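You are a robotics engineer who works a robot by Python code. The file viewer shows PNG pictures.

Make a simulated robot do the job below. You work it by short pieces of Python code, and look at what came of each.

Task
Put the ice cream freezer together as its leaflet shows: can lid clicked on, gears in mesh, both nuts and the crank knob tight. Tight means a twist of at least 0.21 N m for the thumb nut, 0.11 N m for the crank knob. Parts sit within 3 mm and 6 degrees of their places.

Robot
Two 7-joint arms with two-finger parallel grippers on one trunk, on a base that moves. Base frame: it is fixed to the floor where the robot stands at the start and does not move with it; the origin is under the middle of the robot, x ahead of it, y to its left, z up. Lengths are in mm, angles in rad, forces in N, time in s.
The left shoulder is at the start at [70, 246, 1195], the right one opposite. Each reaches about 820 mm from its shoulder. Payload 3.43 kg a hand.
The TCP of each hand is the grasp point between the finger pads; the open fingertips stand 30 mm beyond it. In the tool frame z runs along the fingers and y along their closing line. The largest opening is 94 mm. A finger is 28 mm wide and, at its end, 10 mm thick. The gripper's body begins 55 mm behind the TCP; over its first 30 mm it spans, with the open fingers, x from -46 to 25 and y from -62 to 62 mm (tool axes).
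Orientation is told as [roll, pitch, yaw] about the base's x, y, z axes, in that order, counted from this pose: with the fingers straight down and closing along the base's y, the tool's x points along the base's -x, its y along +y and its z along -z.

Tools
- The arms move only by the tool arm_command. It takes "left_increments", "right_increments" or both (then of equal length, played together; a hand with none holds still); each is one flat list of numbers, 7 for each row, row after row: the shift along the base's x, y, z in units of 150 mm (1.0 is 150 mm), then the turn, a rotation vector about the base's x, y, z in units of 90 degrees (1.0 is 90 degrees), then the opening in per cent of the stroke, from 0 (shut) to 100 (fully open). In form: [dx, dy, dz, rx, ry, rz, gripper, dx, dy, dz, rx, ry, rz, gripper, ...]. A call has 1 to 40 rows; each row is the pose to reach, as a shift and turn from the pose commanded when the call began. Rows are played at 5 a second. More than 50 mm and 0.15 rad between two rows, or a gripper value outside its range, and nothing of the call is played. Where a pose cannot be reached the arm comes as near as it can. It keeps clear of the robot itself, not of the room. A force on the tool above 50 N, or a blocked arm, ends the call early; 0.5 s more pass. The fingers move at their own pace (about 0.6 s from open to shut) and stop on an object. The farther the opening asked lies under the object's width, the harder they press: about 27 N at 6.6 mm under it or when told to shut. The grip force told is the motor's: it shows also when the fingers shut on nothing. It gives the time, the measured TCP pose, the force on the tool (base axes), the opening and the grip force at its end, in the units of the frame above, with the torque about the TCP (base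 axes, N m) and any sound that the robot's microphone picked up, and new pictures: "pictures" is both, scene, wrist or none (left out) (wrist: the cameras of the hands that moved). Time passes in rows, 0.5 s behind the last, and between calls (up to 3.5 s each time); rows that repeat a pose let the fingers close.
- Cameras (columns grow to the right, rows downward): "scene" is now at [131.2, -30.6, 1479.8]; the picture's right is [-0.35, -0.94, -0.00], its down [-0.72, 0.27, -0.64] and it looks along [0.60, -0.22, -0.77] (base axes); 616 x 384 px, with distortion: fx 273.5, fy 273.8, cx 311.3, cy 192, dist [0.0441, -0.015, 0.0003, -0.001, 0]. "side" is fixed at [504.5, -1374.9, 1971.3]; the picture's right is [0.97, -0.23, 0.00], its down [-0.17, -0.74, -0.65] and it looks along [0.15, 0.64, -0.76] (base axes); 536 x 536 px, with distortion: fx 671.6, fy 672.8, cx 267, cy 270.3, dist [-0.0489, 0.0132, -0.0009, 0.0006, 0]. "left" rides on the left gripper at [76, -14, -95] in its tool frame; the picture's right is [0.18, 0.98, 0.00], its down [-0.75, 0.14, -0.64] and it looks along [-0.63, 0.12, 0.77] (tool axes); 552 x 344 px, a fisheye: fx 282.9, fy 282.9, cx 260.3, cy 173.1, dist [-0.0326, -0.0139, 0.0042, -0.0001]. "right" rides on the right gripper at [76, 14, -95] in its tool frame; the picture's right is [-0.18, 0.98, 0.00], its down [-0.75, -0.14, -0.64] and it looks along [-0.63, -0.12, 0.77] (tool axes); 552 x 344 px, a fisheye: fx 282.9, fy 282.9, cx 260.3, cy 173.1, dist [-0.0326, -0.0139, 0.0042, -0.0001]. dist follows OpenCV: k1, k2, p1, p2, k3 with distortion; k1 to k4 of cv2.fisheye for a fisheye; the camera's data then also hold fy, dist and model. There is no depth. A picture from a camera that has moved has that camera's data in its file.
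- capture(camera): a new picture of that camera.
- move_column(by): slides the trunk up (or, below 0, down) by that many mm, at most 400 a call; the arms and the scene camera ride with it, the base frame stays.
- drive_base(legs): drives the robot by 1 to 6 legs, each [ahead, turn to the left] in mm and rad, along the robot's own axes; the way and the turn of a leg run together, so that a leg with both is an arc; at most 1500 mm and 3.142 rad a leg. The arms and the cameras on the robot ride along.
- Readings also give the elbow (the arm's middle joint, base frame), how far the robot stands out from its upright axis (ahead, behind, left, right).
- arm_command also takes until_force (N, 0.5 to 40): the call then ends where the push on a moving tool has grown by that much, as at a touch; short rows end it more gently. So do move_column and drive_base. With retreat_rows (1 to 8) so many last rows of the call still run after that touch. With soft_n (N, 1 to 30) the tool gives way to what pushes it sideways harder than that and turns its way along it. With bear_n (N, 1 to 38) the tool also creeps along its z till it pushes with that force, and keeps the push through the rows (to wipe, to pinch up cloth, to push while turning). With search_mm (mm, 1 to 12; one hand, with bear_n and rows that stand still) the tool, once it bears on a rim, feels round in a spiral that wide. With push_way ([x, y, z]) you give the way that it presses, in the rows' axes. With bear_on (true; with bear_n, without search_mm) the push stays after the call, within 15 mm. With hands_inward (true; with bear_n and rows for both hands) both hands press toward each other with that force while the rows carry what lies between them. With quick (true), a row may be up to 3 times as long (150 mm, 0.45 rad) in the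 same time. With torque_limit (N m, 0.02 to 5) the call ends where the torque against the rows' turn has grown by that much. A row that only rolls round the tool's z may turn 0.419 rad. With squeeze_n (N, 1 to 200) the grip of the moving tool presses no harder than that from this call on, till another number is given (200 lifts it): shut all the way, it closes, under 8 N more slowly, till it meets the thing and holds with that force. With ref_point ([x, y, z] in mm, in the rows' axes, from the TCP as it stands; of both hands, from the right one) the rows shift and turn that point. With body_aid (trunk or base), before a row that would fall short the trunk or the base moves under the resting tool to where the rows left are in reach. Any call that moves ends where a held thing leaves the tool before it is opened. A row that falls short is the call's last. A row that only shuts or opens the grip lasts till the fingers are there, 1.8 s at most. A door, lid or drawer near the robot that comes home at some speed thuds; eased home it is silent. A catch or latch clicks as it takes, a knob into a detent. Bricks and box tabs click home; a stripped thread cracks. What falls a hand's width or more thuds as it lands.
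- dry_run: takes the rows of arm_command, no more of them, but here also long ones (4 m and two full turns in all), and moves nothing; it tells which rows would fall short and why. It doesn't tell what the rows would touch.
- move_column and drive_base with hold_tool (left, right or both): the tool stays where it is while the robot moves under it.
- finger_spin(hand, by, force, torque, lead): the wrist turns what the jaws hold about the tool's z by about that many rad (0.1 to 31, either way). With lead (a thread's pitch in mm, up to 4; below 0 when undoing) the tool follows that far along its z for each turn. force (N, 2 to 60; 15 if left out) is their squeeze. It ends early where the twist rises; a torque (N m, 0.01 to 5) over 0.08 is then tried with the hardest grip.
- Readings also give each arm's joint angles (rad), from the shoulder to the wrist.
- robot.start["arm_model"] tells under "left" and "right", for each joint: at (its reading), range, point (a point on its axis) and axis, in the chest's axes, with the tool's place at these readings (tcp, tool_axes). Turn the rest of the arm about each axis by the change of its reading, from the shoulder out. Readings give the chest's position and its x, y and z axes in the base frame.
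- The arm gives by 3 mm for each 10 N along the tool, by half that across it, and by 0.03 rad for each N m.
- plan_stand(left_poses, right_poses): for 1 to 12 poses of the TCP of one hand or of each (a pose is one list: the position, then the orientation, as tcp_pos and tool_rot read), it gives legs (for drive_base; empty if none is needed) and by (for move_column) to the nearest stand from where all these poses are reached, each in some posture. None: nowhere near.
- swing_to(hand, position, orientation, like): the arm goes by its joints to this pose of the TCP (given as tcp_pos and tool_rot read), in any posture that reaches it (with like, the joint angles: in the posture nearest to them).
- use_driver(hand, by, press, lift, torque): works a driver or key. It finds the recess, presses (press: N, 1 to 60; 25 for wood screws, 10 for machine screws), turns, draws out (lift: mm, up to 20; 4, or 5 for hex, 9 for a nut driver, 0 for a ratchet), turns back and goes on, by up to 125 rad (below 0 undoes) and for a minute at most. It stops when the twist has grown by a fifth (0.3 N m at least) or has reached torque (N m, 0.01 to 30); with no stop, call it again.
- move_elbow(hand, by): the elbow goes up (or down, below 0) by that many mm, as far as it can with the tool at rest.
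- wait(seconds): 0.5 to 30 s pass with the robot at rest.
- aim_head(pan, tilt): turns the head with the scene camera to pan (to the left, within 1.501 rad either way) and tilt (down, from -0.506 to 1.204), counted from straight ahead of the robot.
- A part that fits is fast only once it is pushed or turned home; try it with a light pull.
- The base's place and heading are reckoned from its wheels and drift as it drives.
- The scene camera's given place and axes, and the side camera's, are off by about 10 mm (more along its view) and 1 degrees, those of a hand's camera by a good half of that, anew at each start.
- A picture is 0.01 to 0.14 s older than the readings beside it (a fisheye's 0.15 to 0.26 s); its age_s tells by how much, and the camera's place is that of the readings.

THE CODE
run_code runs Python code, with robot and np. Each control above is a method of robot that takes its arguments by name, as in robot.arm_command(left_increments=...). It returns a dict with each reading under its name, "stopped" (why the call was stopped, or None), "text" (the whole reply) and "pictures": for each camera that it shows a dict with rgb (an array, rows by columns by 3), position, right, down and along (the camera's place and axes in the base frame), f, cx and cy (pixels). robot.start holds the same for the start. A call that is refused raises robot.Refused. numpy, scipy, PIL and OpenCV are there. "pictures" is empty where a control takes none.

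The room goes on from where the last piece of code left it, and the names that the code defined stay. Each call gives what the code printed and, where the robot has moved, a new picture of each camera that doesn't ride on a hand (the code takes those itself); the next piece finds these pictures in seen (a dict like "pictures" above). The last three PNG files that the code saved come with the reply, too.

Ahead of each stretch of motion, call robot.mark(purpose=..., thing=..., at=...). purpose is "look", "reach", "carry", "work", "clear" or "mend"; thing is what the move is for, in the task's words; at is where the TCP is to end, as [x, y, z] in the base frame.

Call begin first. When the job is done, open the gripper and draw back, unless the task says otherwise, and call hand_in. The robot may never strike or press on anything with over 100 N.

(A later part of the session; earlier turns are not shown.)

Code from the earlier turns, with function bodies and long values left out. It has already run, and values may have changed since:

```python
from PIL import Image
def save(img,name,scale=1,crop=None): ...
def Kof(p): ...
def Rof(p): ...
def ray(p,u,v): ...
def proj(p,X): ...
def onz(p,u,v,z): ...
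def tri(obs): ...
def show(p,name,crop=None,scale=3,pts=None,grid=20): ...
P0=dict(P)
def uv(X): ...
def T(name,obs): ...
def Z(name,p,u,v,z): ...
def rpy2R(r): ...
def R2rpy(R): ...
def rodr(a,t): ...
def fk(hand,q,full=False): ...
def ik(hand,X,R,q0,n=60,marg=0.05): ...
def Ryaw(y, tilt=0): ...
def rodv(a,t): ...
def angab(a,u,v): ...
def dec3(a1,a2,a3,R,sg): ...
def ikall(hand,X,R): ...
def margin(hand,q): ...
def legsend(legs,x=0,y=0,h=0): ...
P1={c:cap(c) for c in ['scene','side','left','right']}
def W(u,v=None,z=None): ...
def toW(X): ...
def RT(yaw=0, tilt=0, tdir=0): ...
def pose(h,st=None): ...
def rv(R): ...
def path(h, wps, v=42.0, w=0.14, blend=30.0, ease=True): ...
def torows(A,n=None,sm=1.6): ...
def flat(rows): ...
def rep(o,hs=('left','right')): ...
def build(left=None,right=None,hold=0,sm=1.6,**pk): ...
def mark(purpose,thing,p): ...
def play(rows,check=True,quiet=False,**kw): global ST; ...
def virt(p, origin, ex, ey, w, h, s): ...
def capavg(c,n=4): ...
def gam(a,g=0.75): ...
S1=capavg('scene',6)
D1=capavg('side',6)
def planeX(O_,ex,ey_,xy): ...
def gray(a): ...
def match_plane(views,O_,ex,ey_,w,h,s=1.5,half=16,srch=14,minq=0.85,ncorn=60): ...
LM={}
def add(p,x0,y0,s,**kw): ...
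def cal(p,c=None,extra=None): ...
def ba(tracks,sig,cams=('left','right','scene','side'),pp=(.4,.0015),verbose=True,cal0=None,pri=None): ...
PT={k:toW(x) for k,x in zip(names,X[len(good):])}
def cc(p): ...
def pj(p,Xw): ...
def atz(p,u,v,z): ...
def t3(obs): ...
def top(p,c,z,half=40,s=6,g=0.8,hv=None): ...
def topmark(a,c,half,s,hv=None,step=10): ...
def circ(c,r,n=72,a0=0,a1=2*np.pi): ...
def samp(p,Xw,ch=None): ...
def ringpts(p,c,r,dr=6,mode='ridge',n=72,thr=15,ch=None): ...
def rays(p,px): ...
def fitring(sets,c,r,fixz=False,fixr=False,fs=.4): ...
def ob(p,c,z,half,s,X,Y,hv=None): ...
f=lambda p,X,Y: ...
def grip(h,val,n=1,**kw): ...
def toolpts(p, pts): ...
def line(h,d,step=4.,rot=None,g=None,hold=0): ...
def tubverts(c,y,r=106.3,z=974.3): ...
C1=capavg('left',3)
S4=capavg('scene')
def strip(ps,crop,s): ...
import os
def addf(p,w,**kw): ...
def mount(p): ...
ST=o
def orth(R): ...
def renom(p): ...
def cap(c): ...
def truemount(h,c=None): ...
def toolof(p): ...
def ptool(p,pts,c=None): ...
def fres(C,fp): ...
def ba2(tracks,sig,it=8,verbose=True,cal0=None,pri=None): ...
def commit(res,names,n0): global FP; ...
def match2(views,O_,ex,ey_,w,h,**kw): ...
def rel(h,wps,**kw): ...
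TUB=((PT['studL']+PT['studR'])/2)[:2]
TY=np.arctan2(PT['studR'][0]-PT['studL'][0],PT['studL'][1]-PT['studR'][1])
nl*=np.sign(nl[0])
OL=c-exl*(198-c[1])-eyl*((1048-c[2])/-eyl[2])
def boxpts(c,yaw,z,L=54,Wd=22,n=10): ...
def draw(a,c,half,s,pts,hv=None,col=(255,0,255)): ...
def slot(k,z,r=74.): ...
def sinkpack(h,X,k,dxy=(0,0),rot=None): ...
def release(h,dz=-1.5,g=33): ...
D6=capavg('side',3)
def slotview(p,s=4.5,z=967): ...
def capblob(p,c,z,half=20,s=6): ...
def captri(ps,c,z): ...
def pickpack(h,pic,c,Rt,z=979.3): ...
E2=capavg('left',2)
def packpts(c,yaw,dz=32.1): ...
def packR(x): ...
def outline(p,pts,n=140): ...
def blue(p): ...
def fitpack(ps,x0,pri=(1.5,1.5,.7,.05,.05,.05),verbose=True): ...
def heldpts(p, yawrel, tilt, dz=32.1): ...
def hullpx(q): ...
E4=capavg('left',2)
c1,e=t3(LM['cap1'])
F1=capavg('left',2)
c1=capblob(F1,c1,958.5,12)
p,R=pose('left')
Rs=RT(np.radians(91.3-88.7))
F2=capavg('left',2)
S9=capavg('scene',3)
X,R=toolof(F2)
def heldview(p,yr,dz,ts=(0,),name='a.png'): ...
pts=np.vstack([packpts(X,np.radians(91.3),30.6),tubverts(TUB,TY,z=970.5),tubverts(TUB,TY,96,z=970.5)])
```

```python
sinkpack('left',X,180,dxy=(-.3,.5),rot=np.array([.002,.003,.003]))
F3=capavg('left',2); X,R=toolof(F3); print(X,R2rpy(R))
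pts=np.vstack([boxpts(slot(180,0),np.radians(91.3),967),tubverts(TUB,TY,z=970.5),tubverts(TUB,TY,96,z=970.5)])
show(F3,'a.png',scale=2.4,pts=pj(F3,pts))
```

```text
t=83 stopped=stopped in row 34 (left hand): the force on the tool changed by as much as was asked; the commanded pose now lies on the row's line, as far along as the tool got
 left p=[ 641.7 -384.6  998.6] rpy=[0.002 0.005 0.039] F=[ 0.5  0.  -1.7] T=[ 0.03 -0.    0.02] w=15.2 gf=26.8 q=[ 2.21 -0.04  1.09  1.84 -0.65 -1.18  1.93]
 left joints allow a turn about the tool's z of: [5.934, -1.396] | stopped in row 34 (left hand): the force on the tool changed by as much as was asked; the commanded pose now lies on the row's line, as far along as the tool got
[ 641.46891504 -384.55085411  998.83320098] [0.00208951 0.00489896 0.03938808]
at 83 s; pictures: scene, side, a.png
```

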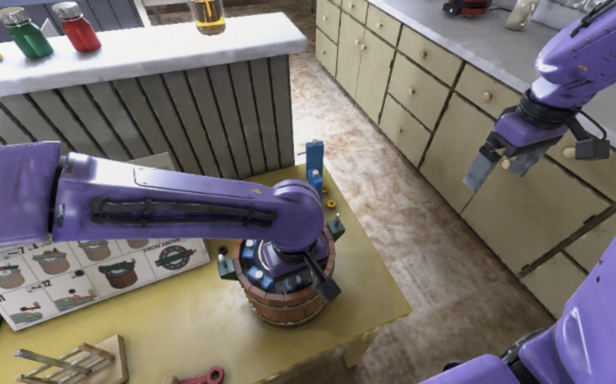

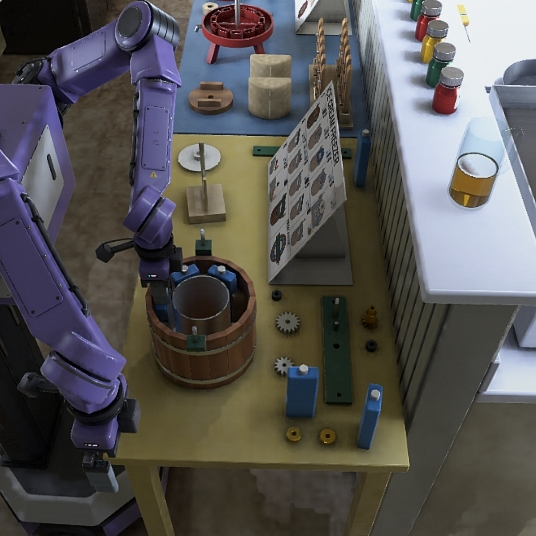

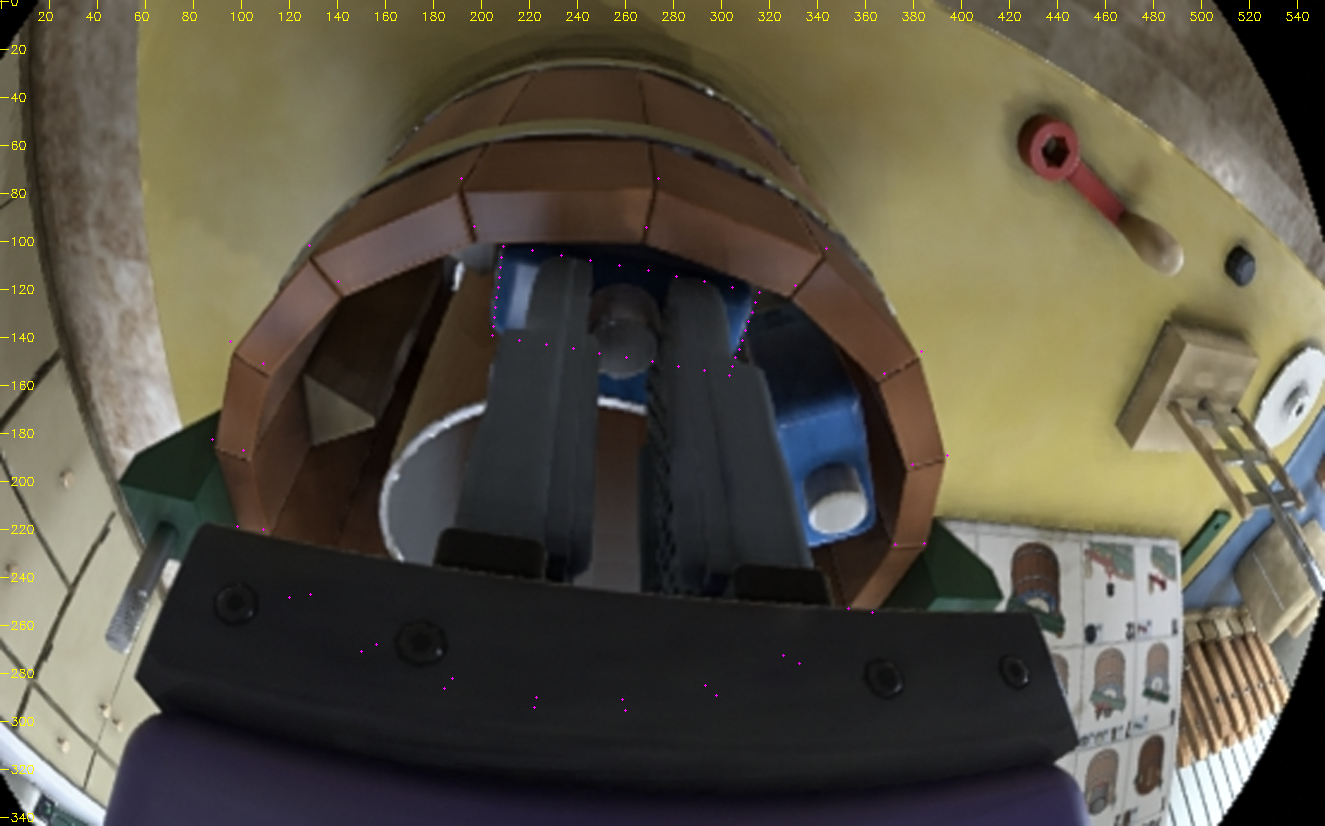

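```python
show(D1,'a.png',(300,60,450,210),7,grid=10)
show(D1,'b.png',(370,250,500,480),5,grid=10)
show(S4,'c.png',(200,0,340,200),5,grid=10)
print('cap4',atz(D1,364.7,131,959),'cap6',atz(D1,*LM['cap6'][0][1:],959))
```

```text
cap4 [1069.29635219  157.35914426  959.        ] cap6 [1034.18762371 -580.27512529  959.        ]
at 83 s; pictures: a.png, b.png, c.png
```

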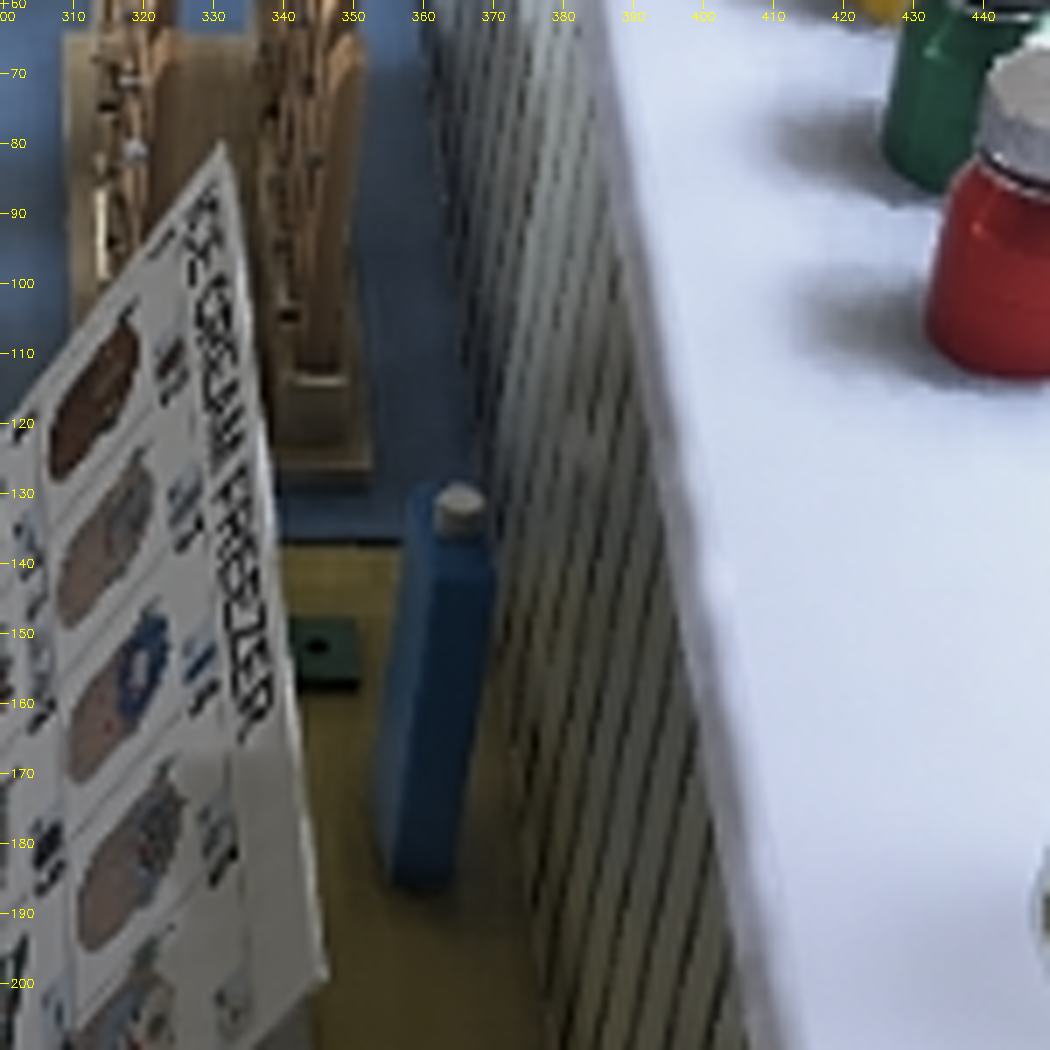

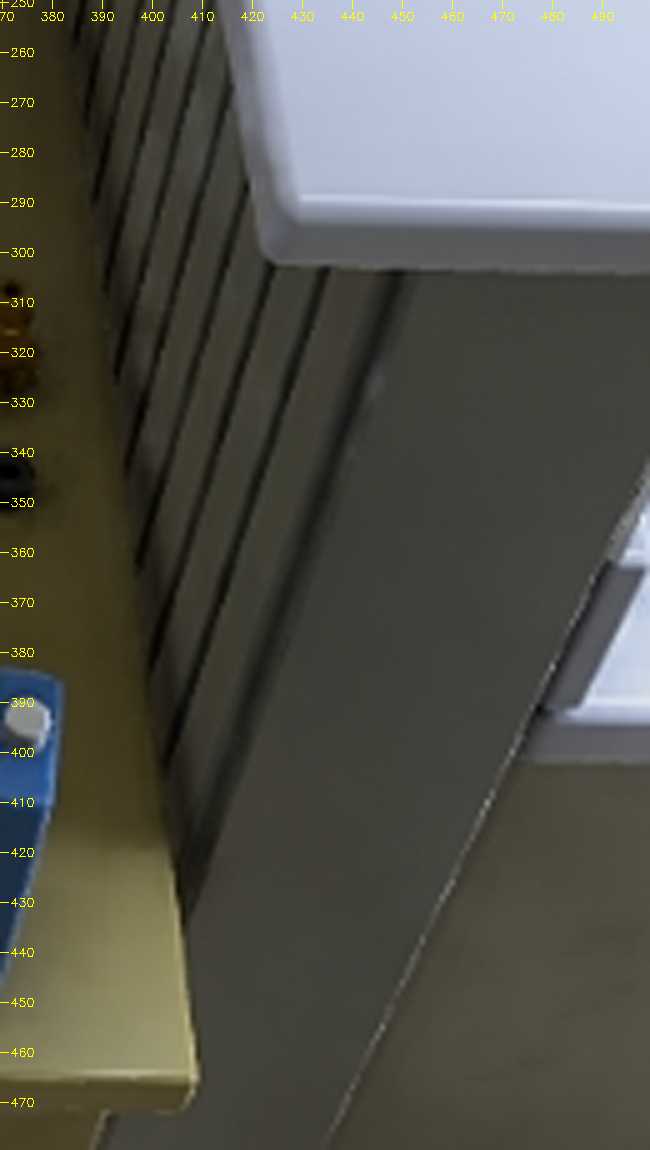

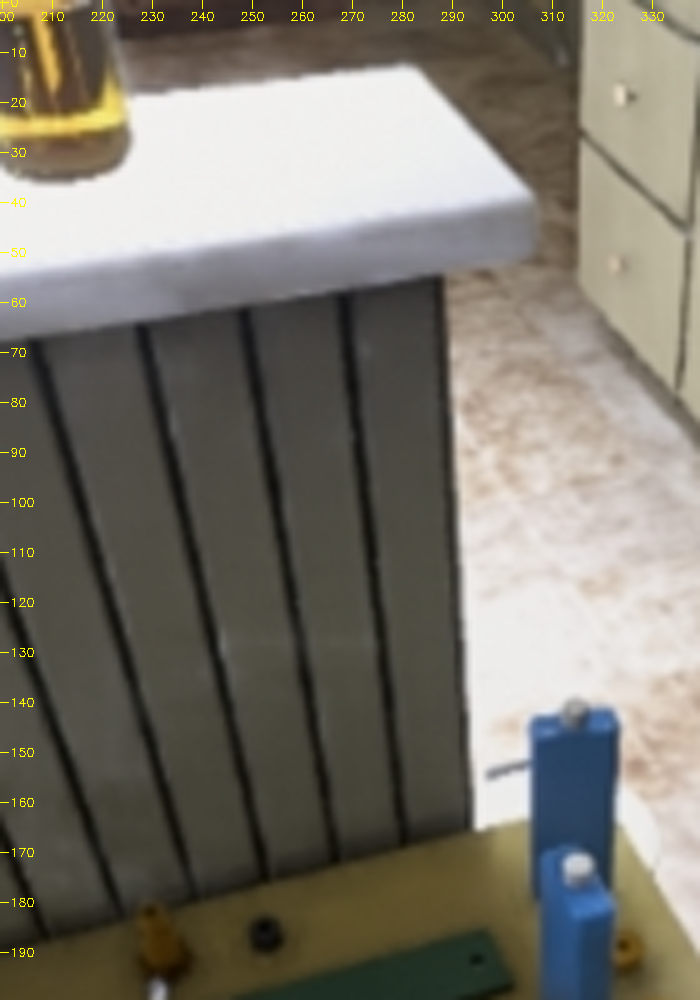

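```python
z5=lambda x0,y0,s,X,Y:(x0+X/s-.5,y0+Y/s-.5)
print('counter top corner',t3([(S4,*z5(200,0,5,536,200)),(D1,*z5(370,250,5,285,222))]))
print('counter low corner',t3([(S4,*z5(200,0,5,534,258)),(D1,*z5(370,250,5,262,263))]))
def vline(a,b):
    (o1,d1),(o2,d2)=rays(a[0],[a[1:]]),rays(b[0],[b[1:]]); s=np.linalg.solve(np.c_[d1[0,:2],-d2[0,:2]],(o2-o1)[:2]); return (o1+d1[0]*s[0]).round(1)
print('wall corner',vline((S4,*z5(200,0,5,460,600)),(D1,*z5(370,250,5,300,570))))
print('groove1',vline((S4,*z5(200,0,5,375,600)),(D1,*z5(370,250,5,240,540))),'groove2',vline((S4,*z5(200,0,5,295,600)),(D1,*z5(370,250,5,200,520))))
print('table far',atz(D1,*z5(370,250,5,196,1075),800),atz(D1,*z5(300,60,7,535,950),800))
for z in (1210,1175): print('counter edge',z,atz(D1,*z5(300,60,7,680,530),z),atz(D1,*z5(300,60,7,662,530),z))
def onplane(p,px,c,n): o,d=rays(p,[px]); return o+d[0]*((c-o)@n)/(d[0]@n)
print('leaflet TL',onplane(D1,z5(300,60,7,222,143),OL,nl),onplane(C1,(505,288),OL,nl),'TR',onplane(S1,z5(110,120,4,233,128),OL,nl),'BL',onplane(C1,(421,58),OL,nl))
print('leaflet base rear right',atz(D1,*z5(120,190,4.5,1049,428),801),'front',atz(D1,*z5(120,190,4.5,670,425),801))
print('pack4 base',atz(D1,*z5(300,60,7,392,887),800),atz(D1,*z5(300,60,7,453,890),800),atz(D1,*z5(300,60,7,374,800),800))
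show(D6,'a.png',(170,0,300,110),8,grid=10)
show(P0['side'],'b.png',(0,100,110,270),7,grid=10)
```

```text
counter top corner (array([1075.6, -572.4, 1223.8]), [1.6, 1.6])
counter low corner (array([1073.1, -569.6, 1200.2]), [0.8, 0.8])
wall corner [1128.  -538.9  981.7]
groove1 [1124.8 -484.7  996.8] groove2 [1124.9 -437.1 1008.2]
table far [1113.276421   -636.64020943  800.        ] [1112.53453932  100.41740029  800.        ]
counter edge 1210 [1073.73210822 -187.37467669 1210.        ] [1068.98024175 -187.56116578 1210.        ]
counter edge 1175 [1083.87028461 -141.22316486 1175.        ] [1078.89971506 -141.41823705 1175.        ]
leaflet TL [ 980.86480563  212.72845458 1065.26029087] [ 979.67823735  217.38445203 1063.4273216 ] TR [ 991.58272713 -202.5746274  1064.54104165] BL [830.13217464 212.28359915 805.01704579]
leaflet base rear right [1034.03777133 -202.99753058  801.        ] front [ 842.29235554 -206.83562167  801.        ]
pack4 base [1061.9519723   133.26539863  800.        ] [1084.63724751  132.38556294  800.        ] [1058.25026793  182.44992935  800.        ]
at 83 s; pictures: a.png, b.png
```

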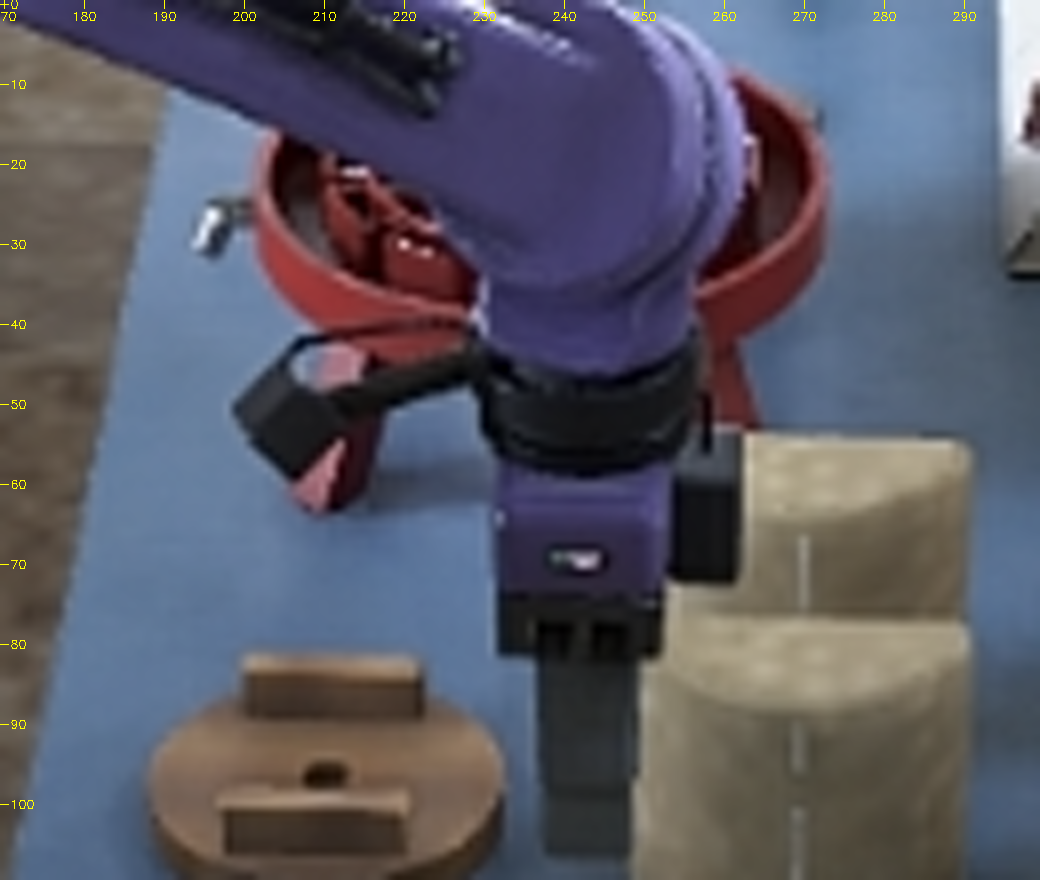

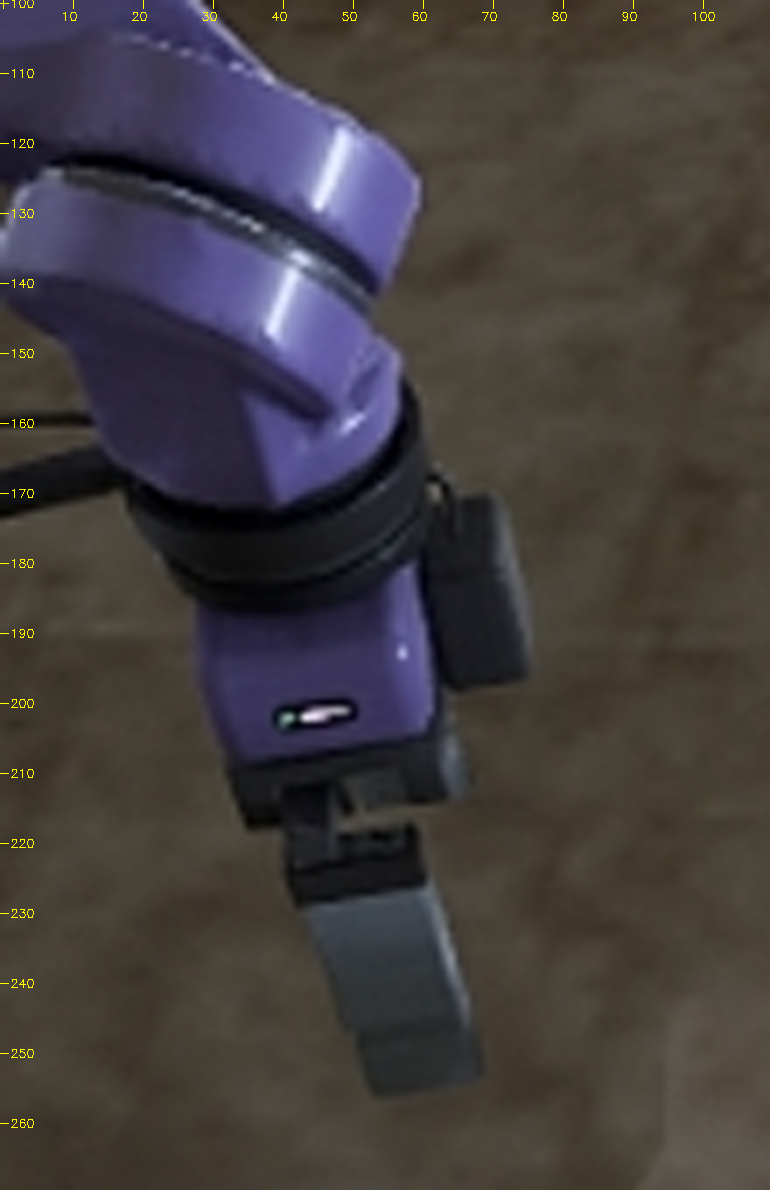

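```python
Dn=capavg('side',4)
ch=toW(ST['chest position']); print(ch,ST['robot x, y, heading'],ST['stands out'])
show(dict(rgb=gam(Dn['rgb'],.6)),'a.png',(0,60,200,536),2.6,grid=20,pts=pj(Dn,[ch+[x,y,z] for x in (0,100) for y in (-100,100) for z in (0,-200,-400)]))
show(dict(rgb=gam(D1['rgb'],.6)),'b.png',(0,60,200,536),2.6,grid=20)
print(pj(Dn,[ch+[x,y,z] for x in (0,100) for y in (-100,100) for z in (0,-200,-400)]).round())
```

```text
[ 301.6279649  -294.75186308 1193.3       ] [216.4, -359.9, -0.275] [407.0, 272.0, 309.0, 534.0]
[[-54. 211.]
 [-17. 288.]
 [ 12. 348.]
 [-18. 137.]
 [ 11. 214.]
 [ 35. 276.]
 [  4. 212.]
 [ 34. 289.]
 [ 58. 349.]
 [ 35. 138.]
 [ 58. 215.]
 [ 78. 278.]]
at 83 s; pictures: a.png, b.png
```

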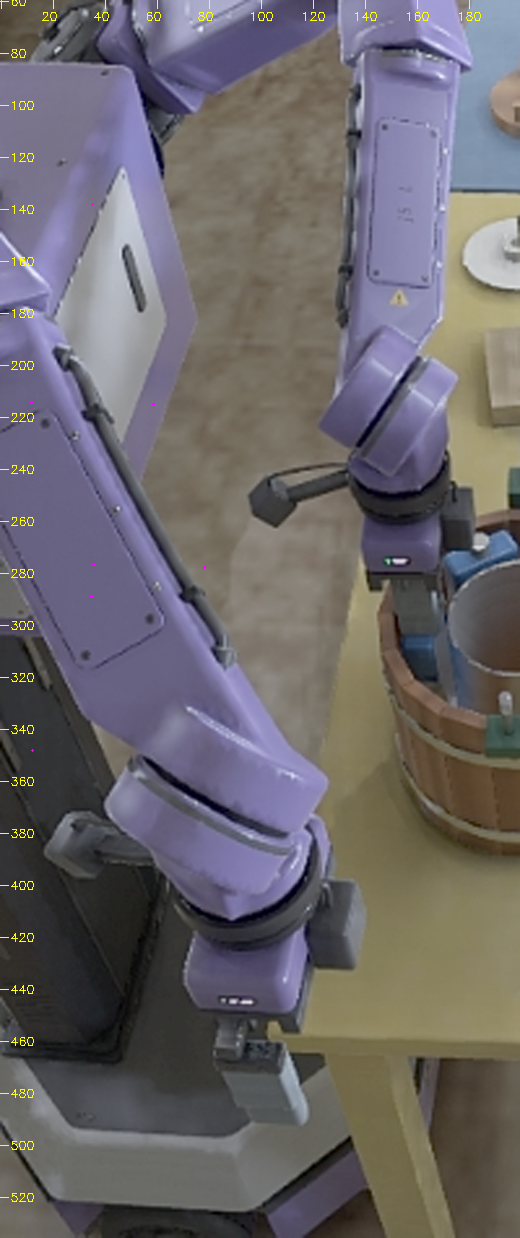

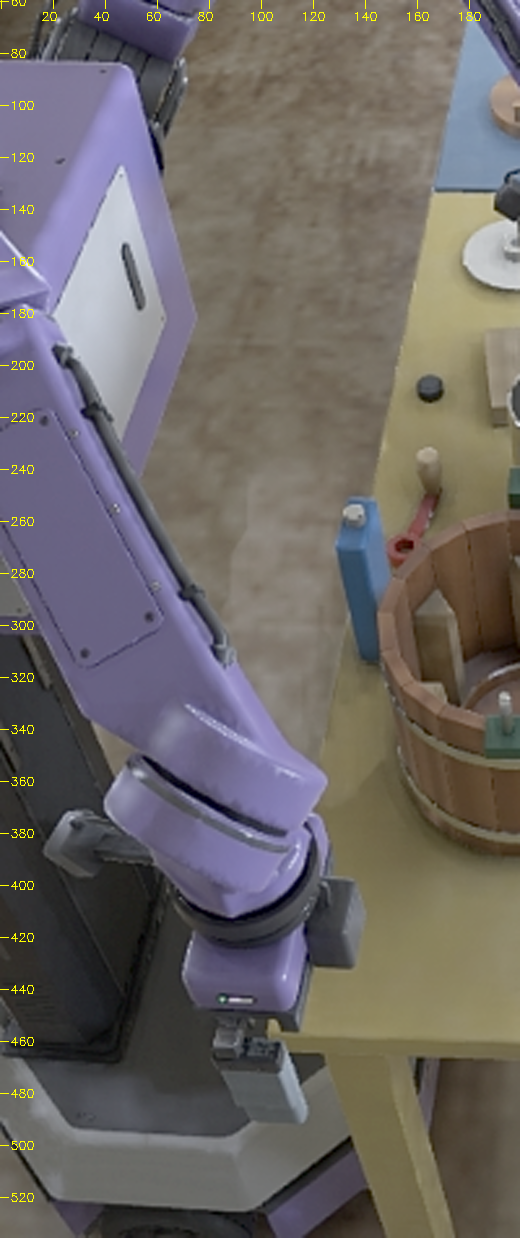

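```python
for hw in (120,140,160):
    print(hw,[ (onplane(Dn,px,ch+[0,s*hw,0],np.array([0,1.,0]))-[ch[0],ch[1],0]).round() for px,s in (((50,87),1),((75,181),1),((18,172),-1))])
for z in (250,300,350): print(z,[(atz(Dn,*px,z)-[ch[0],ch[1],0]).round() for px in ((47,466),(66,398),(93,496),(146,457))])
print('table front',atz(Dn,104.5,458,800),atz(Dn,166,133,800))
print(onplane(Dn,(18,298),ch+[0,-110,0],np.array([0,1.,0]))-[ch[0],ch[1],0])
```

```text
120 [array([ 147.,  120., 1291.]), array([ 147.,  120., 1071.]), array([ 157., -120., 1299.])]
140 [array([ 139.,  140., 1278.]), array([ 139.,  140., 1053.]), array([ 168., -140., 1317.])]
160 [array([ 131.,  160., 1264.]), array([ 131.,  160., 1035.]), array([ 178., -160., 1334.])]
250 [array([ -54., -116.,  250.]), array([-47.,  97., 250.]), array([  88., -195.,  250.]), array([213., -80., 250.])]
300 [array([ -36., -138.,  300.]), array([-30.,  68., 300.]), array([ 101., -216.,  300.]), array([ 223., -103.,  300.])]
350 [array([ -19., -161.,  350.]), array([-13.,  39., 350.]), array([ 115., -236.,  350.]), array([ 233., -127.,  350.])]
table front [ 545.61928186 -639.86691044  800.        ] [540.44547722 340.8564765  800.        ]
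[  66.51802215 -110.          976.99545361]
at 83 s; pictures: none, as the robot has not moved
```

```python
show(dict(rgb=gam(S1['rgb'],.6)),'a.png',(300,300,420,384),8,grid=10)
show(dict(rgb=gam(P0['scene']['rgb'],.6)),'b.png',(380,220,520,330),7,grid=10)
show(dict(rgb=gam(D1['rgb'],.55)),'c.png',(0,430,220,536),6,grid=10)
```

```text
at 83 s; pictures: a.png, b.png, c.png
```

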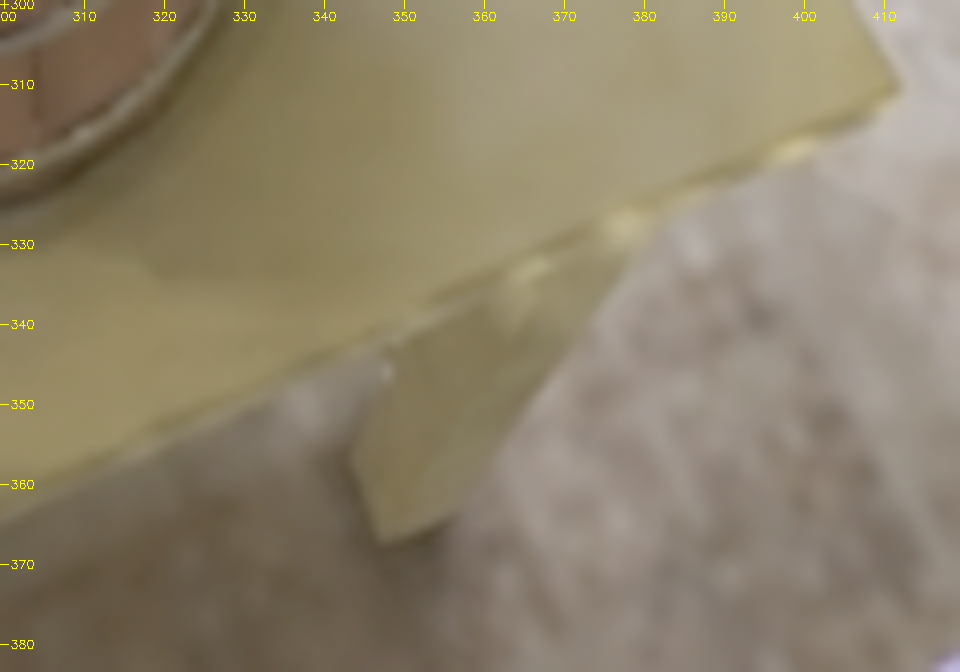

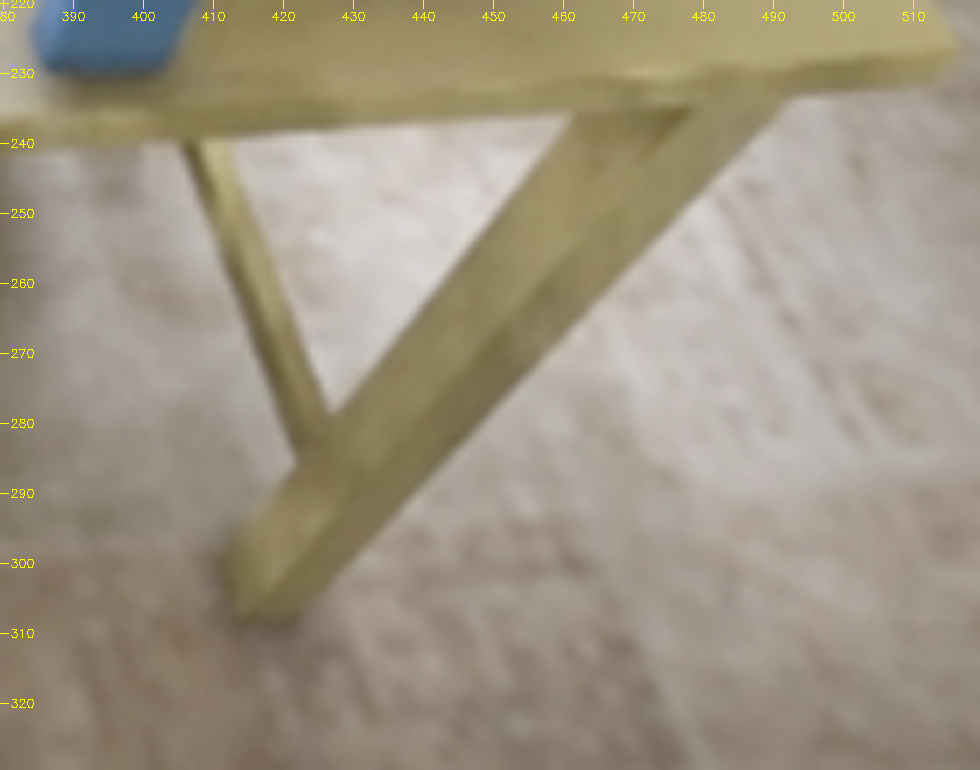

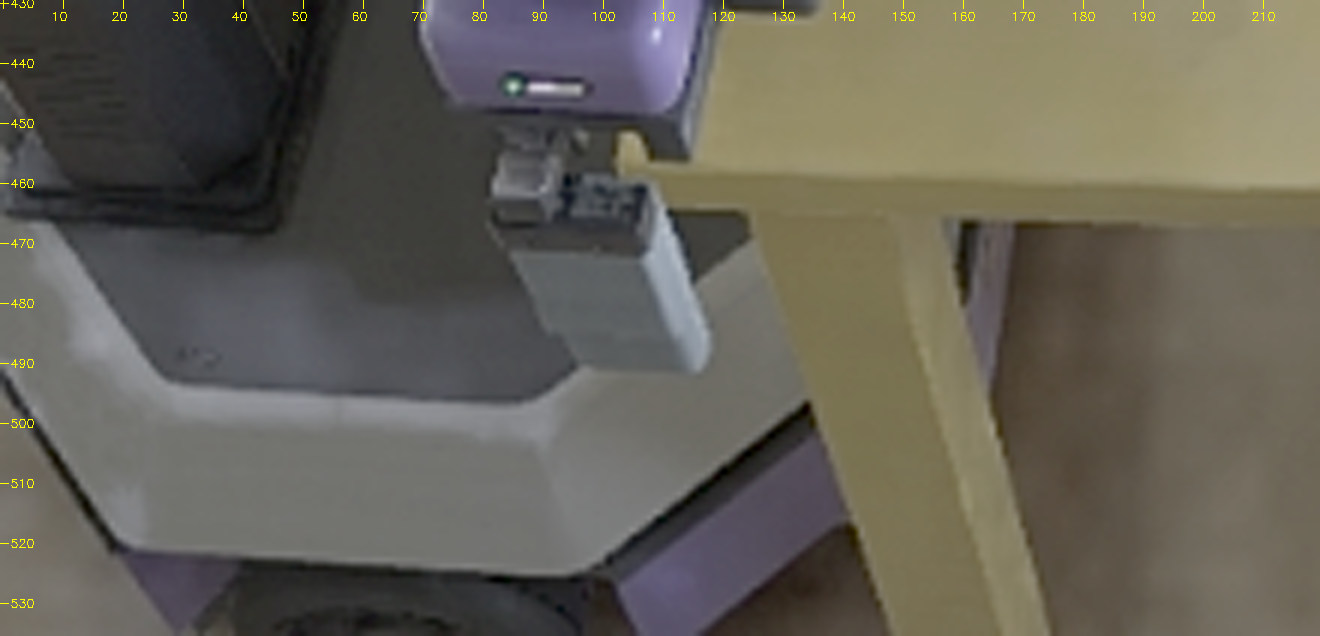

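```python
print('leg foot',[atz(S1,*z5(300,300,8,*q),0).round() for q in ((350,460),(383,545),(452,515))])
for z in (180,210,240): print(z,[(atz(D1,*z5(0,430,6,*q),z)-[ch[0],ch[1],0]).round() for q in ((122,548),(590,575),(1015,225))])
for z in (200,240): print('start',z,[(toW(onz(cc(D1),*q,z))).round() for q in ((87,315),(96,385),(35,285),(57,405))])
```

```text
leg foot [array([ 611., -572.,    0.]), array([ 566., -571.,    0.]), array([ 565., -615.,    0.])]
180 [array([-116., -243.,  180.]), array([  97., -247.,  180.]), array([268., -75., 180.])]
210 [array([-104., -254.,  210.]), array([ 105., -258.,  210.]), array([272., -88., 210.])]
240 [array([ -93., -265.,  240.]), array([ 112., -269.,  240.]), array([ 277., -102.,  240.])]
start 200 [array([238., 145., 200.]), array([ 319., -121.,  200.]), array([ 32., 268., 200.]), array([ 215., -194.,  200.])]
start 240 [array([252., 115., 240.]), array([ 331., -145.,  240.]), array([ 51., 235., 240.]), array([ 229., -216.,  240.])]
at 83 s; pictures: none, as the robot has not moved
```

```python
p,R=pose('left'); mark('clear','ice pack',[690,210,1110])
release('left',-.7,23)
play(build(left=[([p[0],p[1],1030],None,23,20),([p[0],p[1]+10,1100],None,30),([690,210,1115],RT(np.radians(-70)),40)]))
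c5=PT['cap5']; mark('reach','ice pack',[c5[0],c5[1],978])
play(build(right=[([820,-620,1120],RT(np.radians(60)),55),([c5[0],c5[1],1060],RT(np.pi/2),40),([c5[0],c5[1],1040],None,40,25)]))
G1=capavg('right',4); G0=capavg('left',3); S10=capavg('scene',4); D10=capavg('side',4)
show(G1,'a.png',scale=2.5,pts=pj(G1,np.array([PT[k] for k in PT])))
show(G0,'b.png',scale=2)
Image.fromarray(slotview(S10)).save('c.png')
```

```text
t=89 stopped=None
 left p=[ 688.8  210.8 1114.6] rpy=[-0.003 -0.006 -1.222] F=[-0.3 -0.4  0.5] T=[ 0.01  0.   -0.02] w=36.9 gf=0.0 q=[ 2.6   1.74  0.96  1.86 -0.46 -2.68  0.1 ]
 left joints allow a turn about the tool's z of: [3.142, -2.967]
t=92 stopped=None
 right p=[ 910.  -532.7 1038.6] rpy=[ 4.000e-03 -1.000e-03  1.575e+00] F=[-0.5 -1.   0.6] T=[ 0.   -0.04 -0.01] w=38.1 gf=0.0 q=[ 2.28 -0.14 -0.12  1.22  0.56 -1.28 -1.31]
 right joints allow a turn about the tool's z of: [1.92, -2.443]
at 92 s; pictures: scene, side, a.png, b.png, c.png
```

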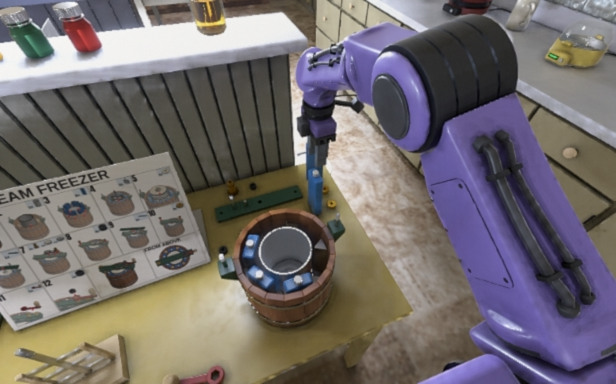

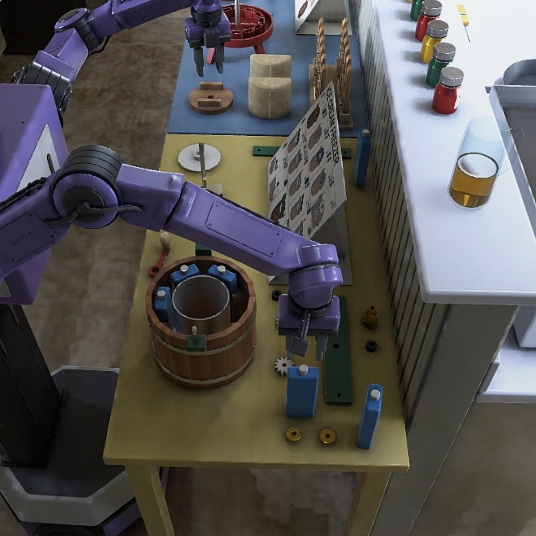

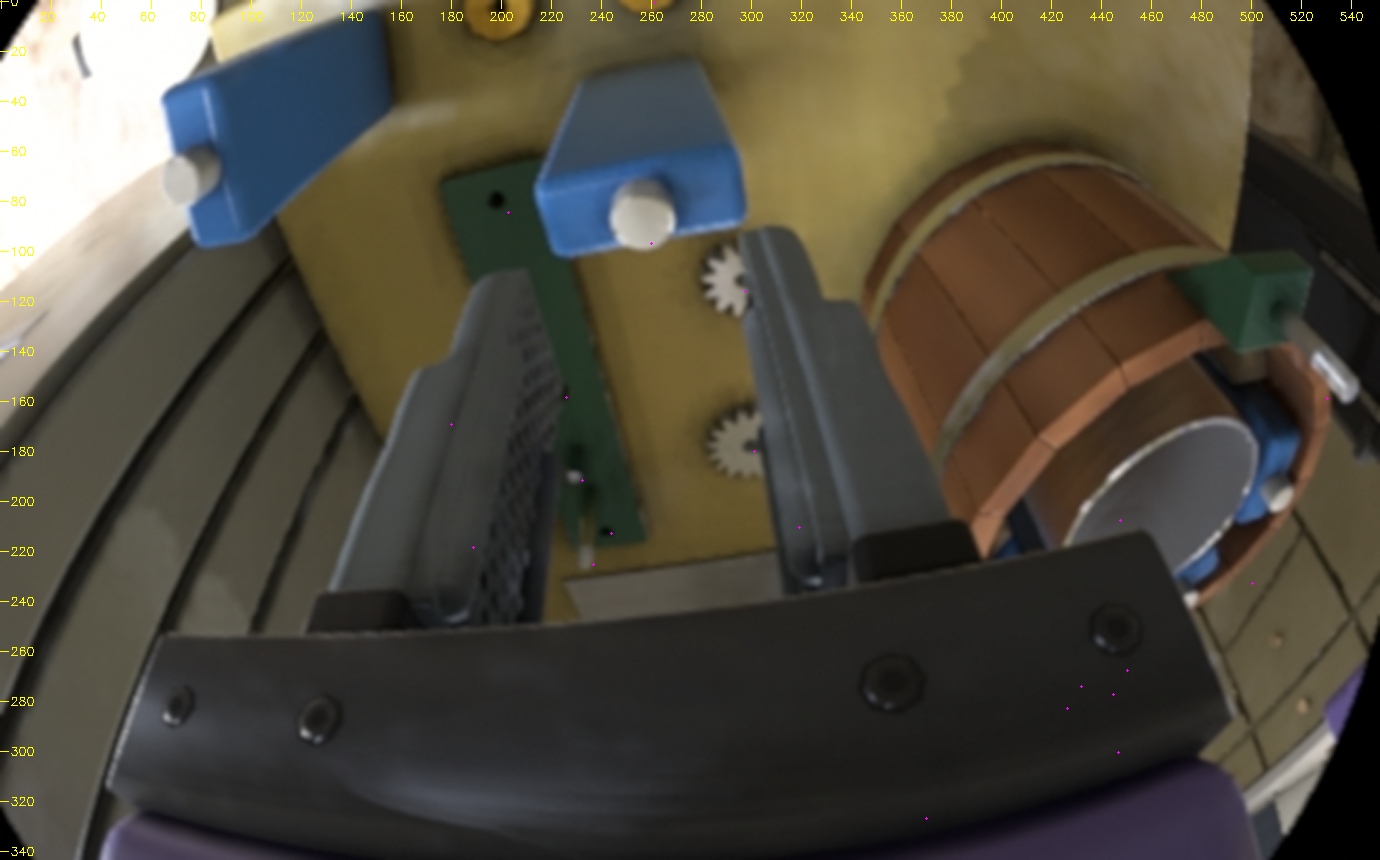

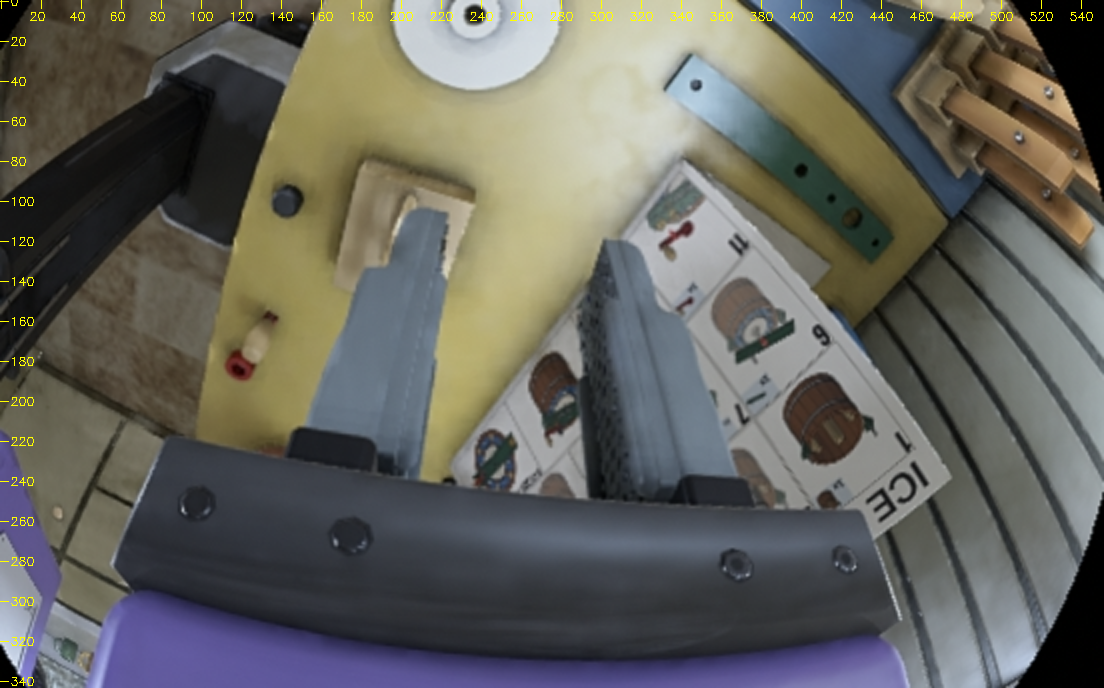

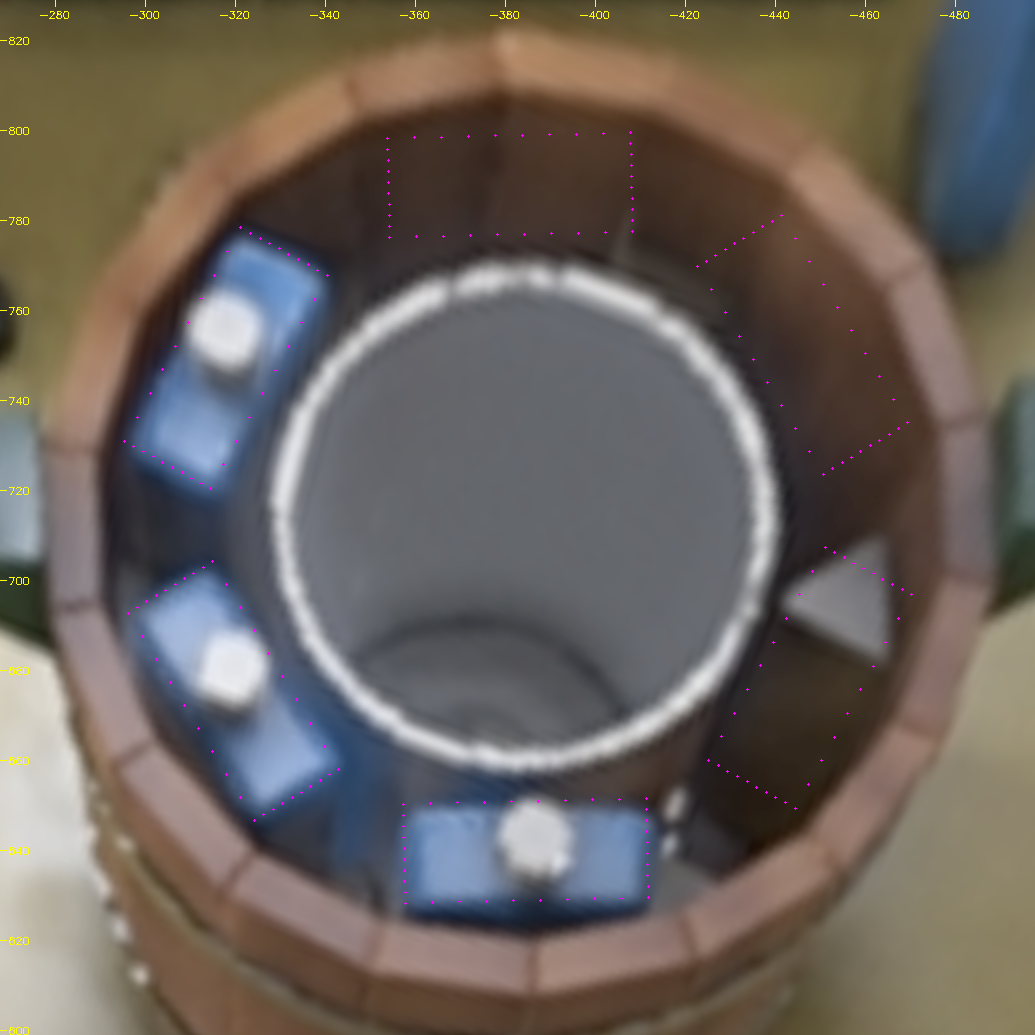

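```python
R1=P1['right']
a=strip([G1,R1],(95,75,425,175),4.2); Image.fromarray(np.vstack(a)).save('a.png')
show(dict(rgb=gam(R1['rgb'])),'b.png',(420,60,552,200),8,grid=10)
show(dict(rgb=gam(G1['rgb'])),'c.png',(440,85,552,215),8,grid=10); os.remove('tmp.png')
```

```text
at 92 s; pictures: a.png, b.png, c.png
```

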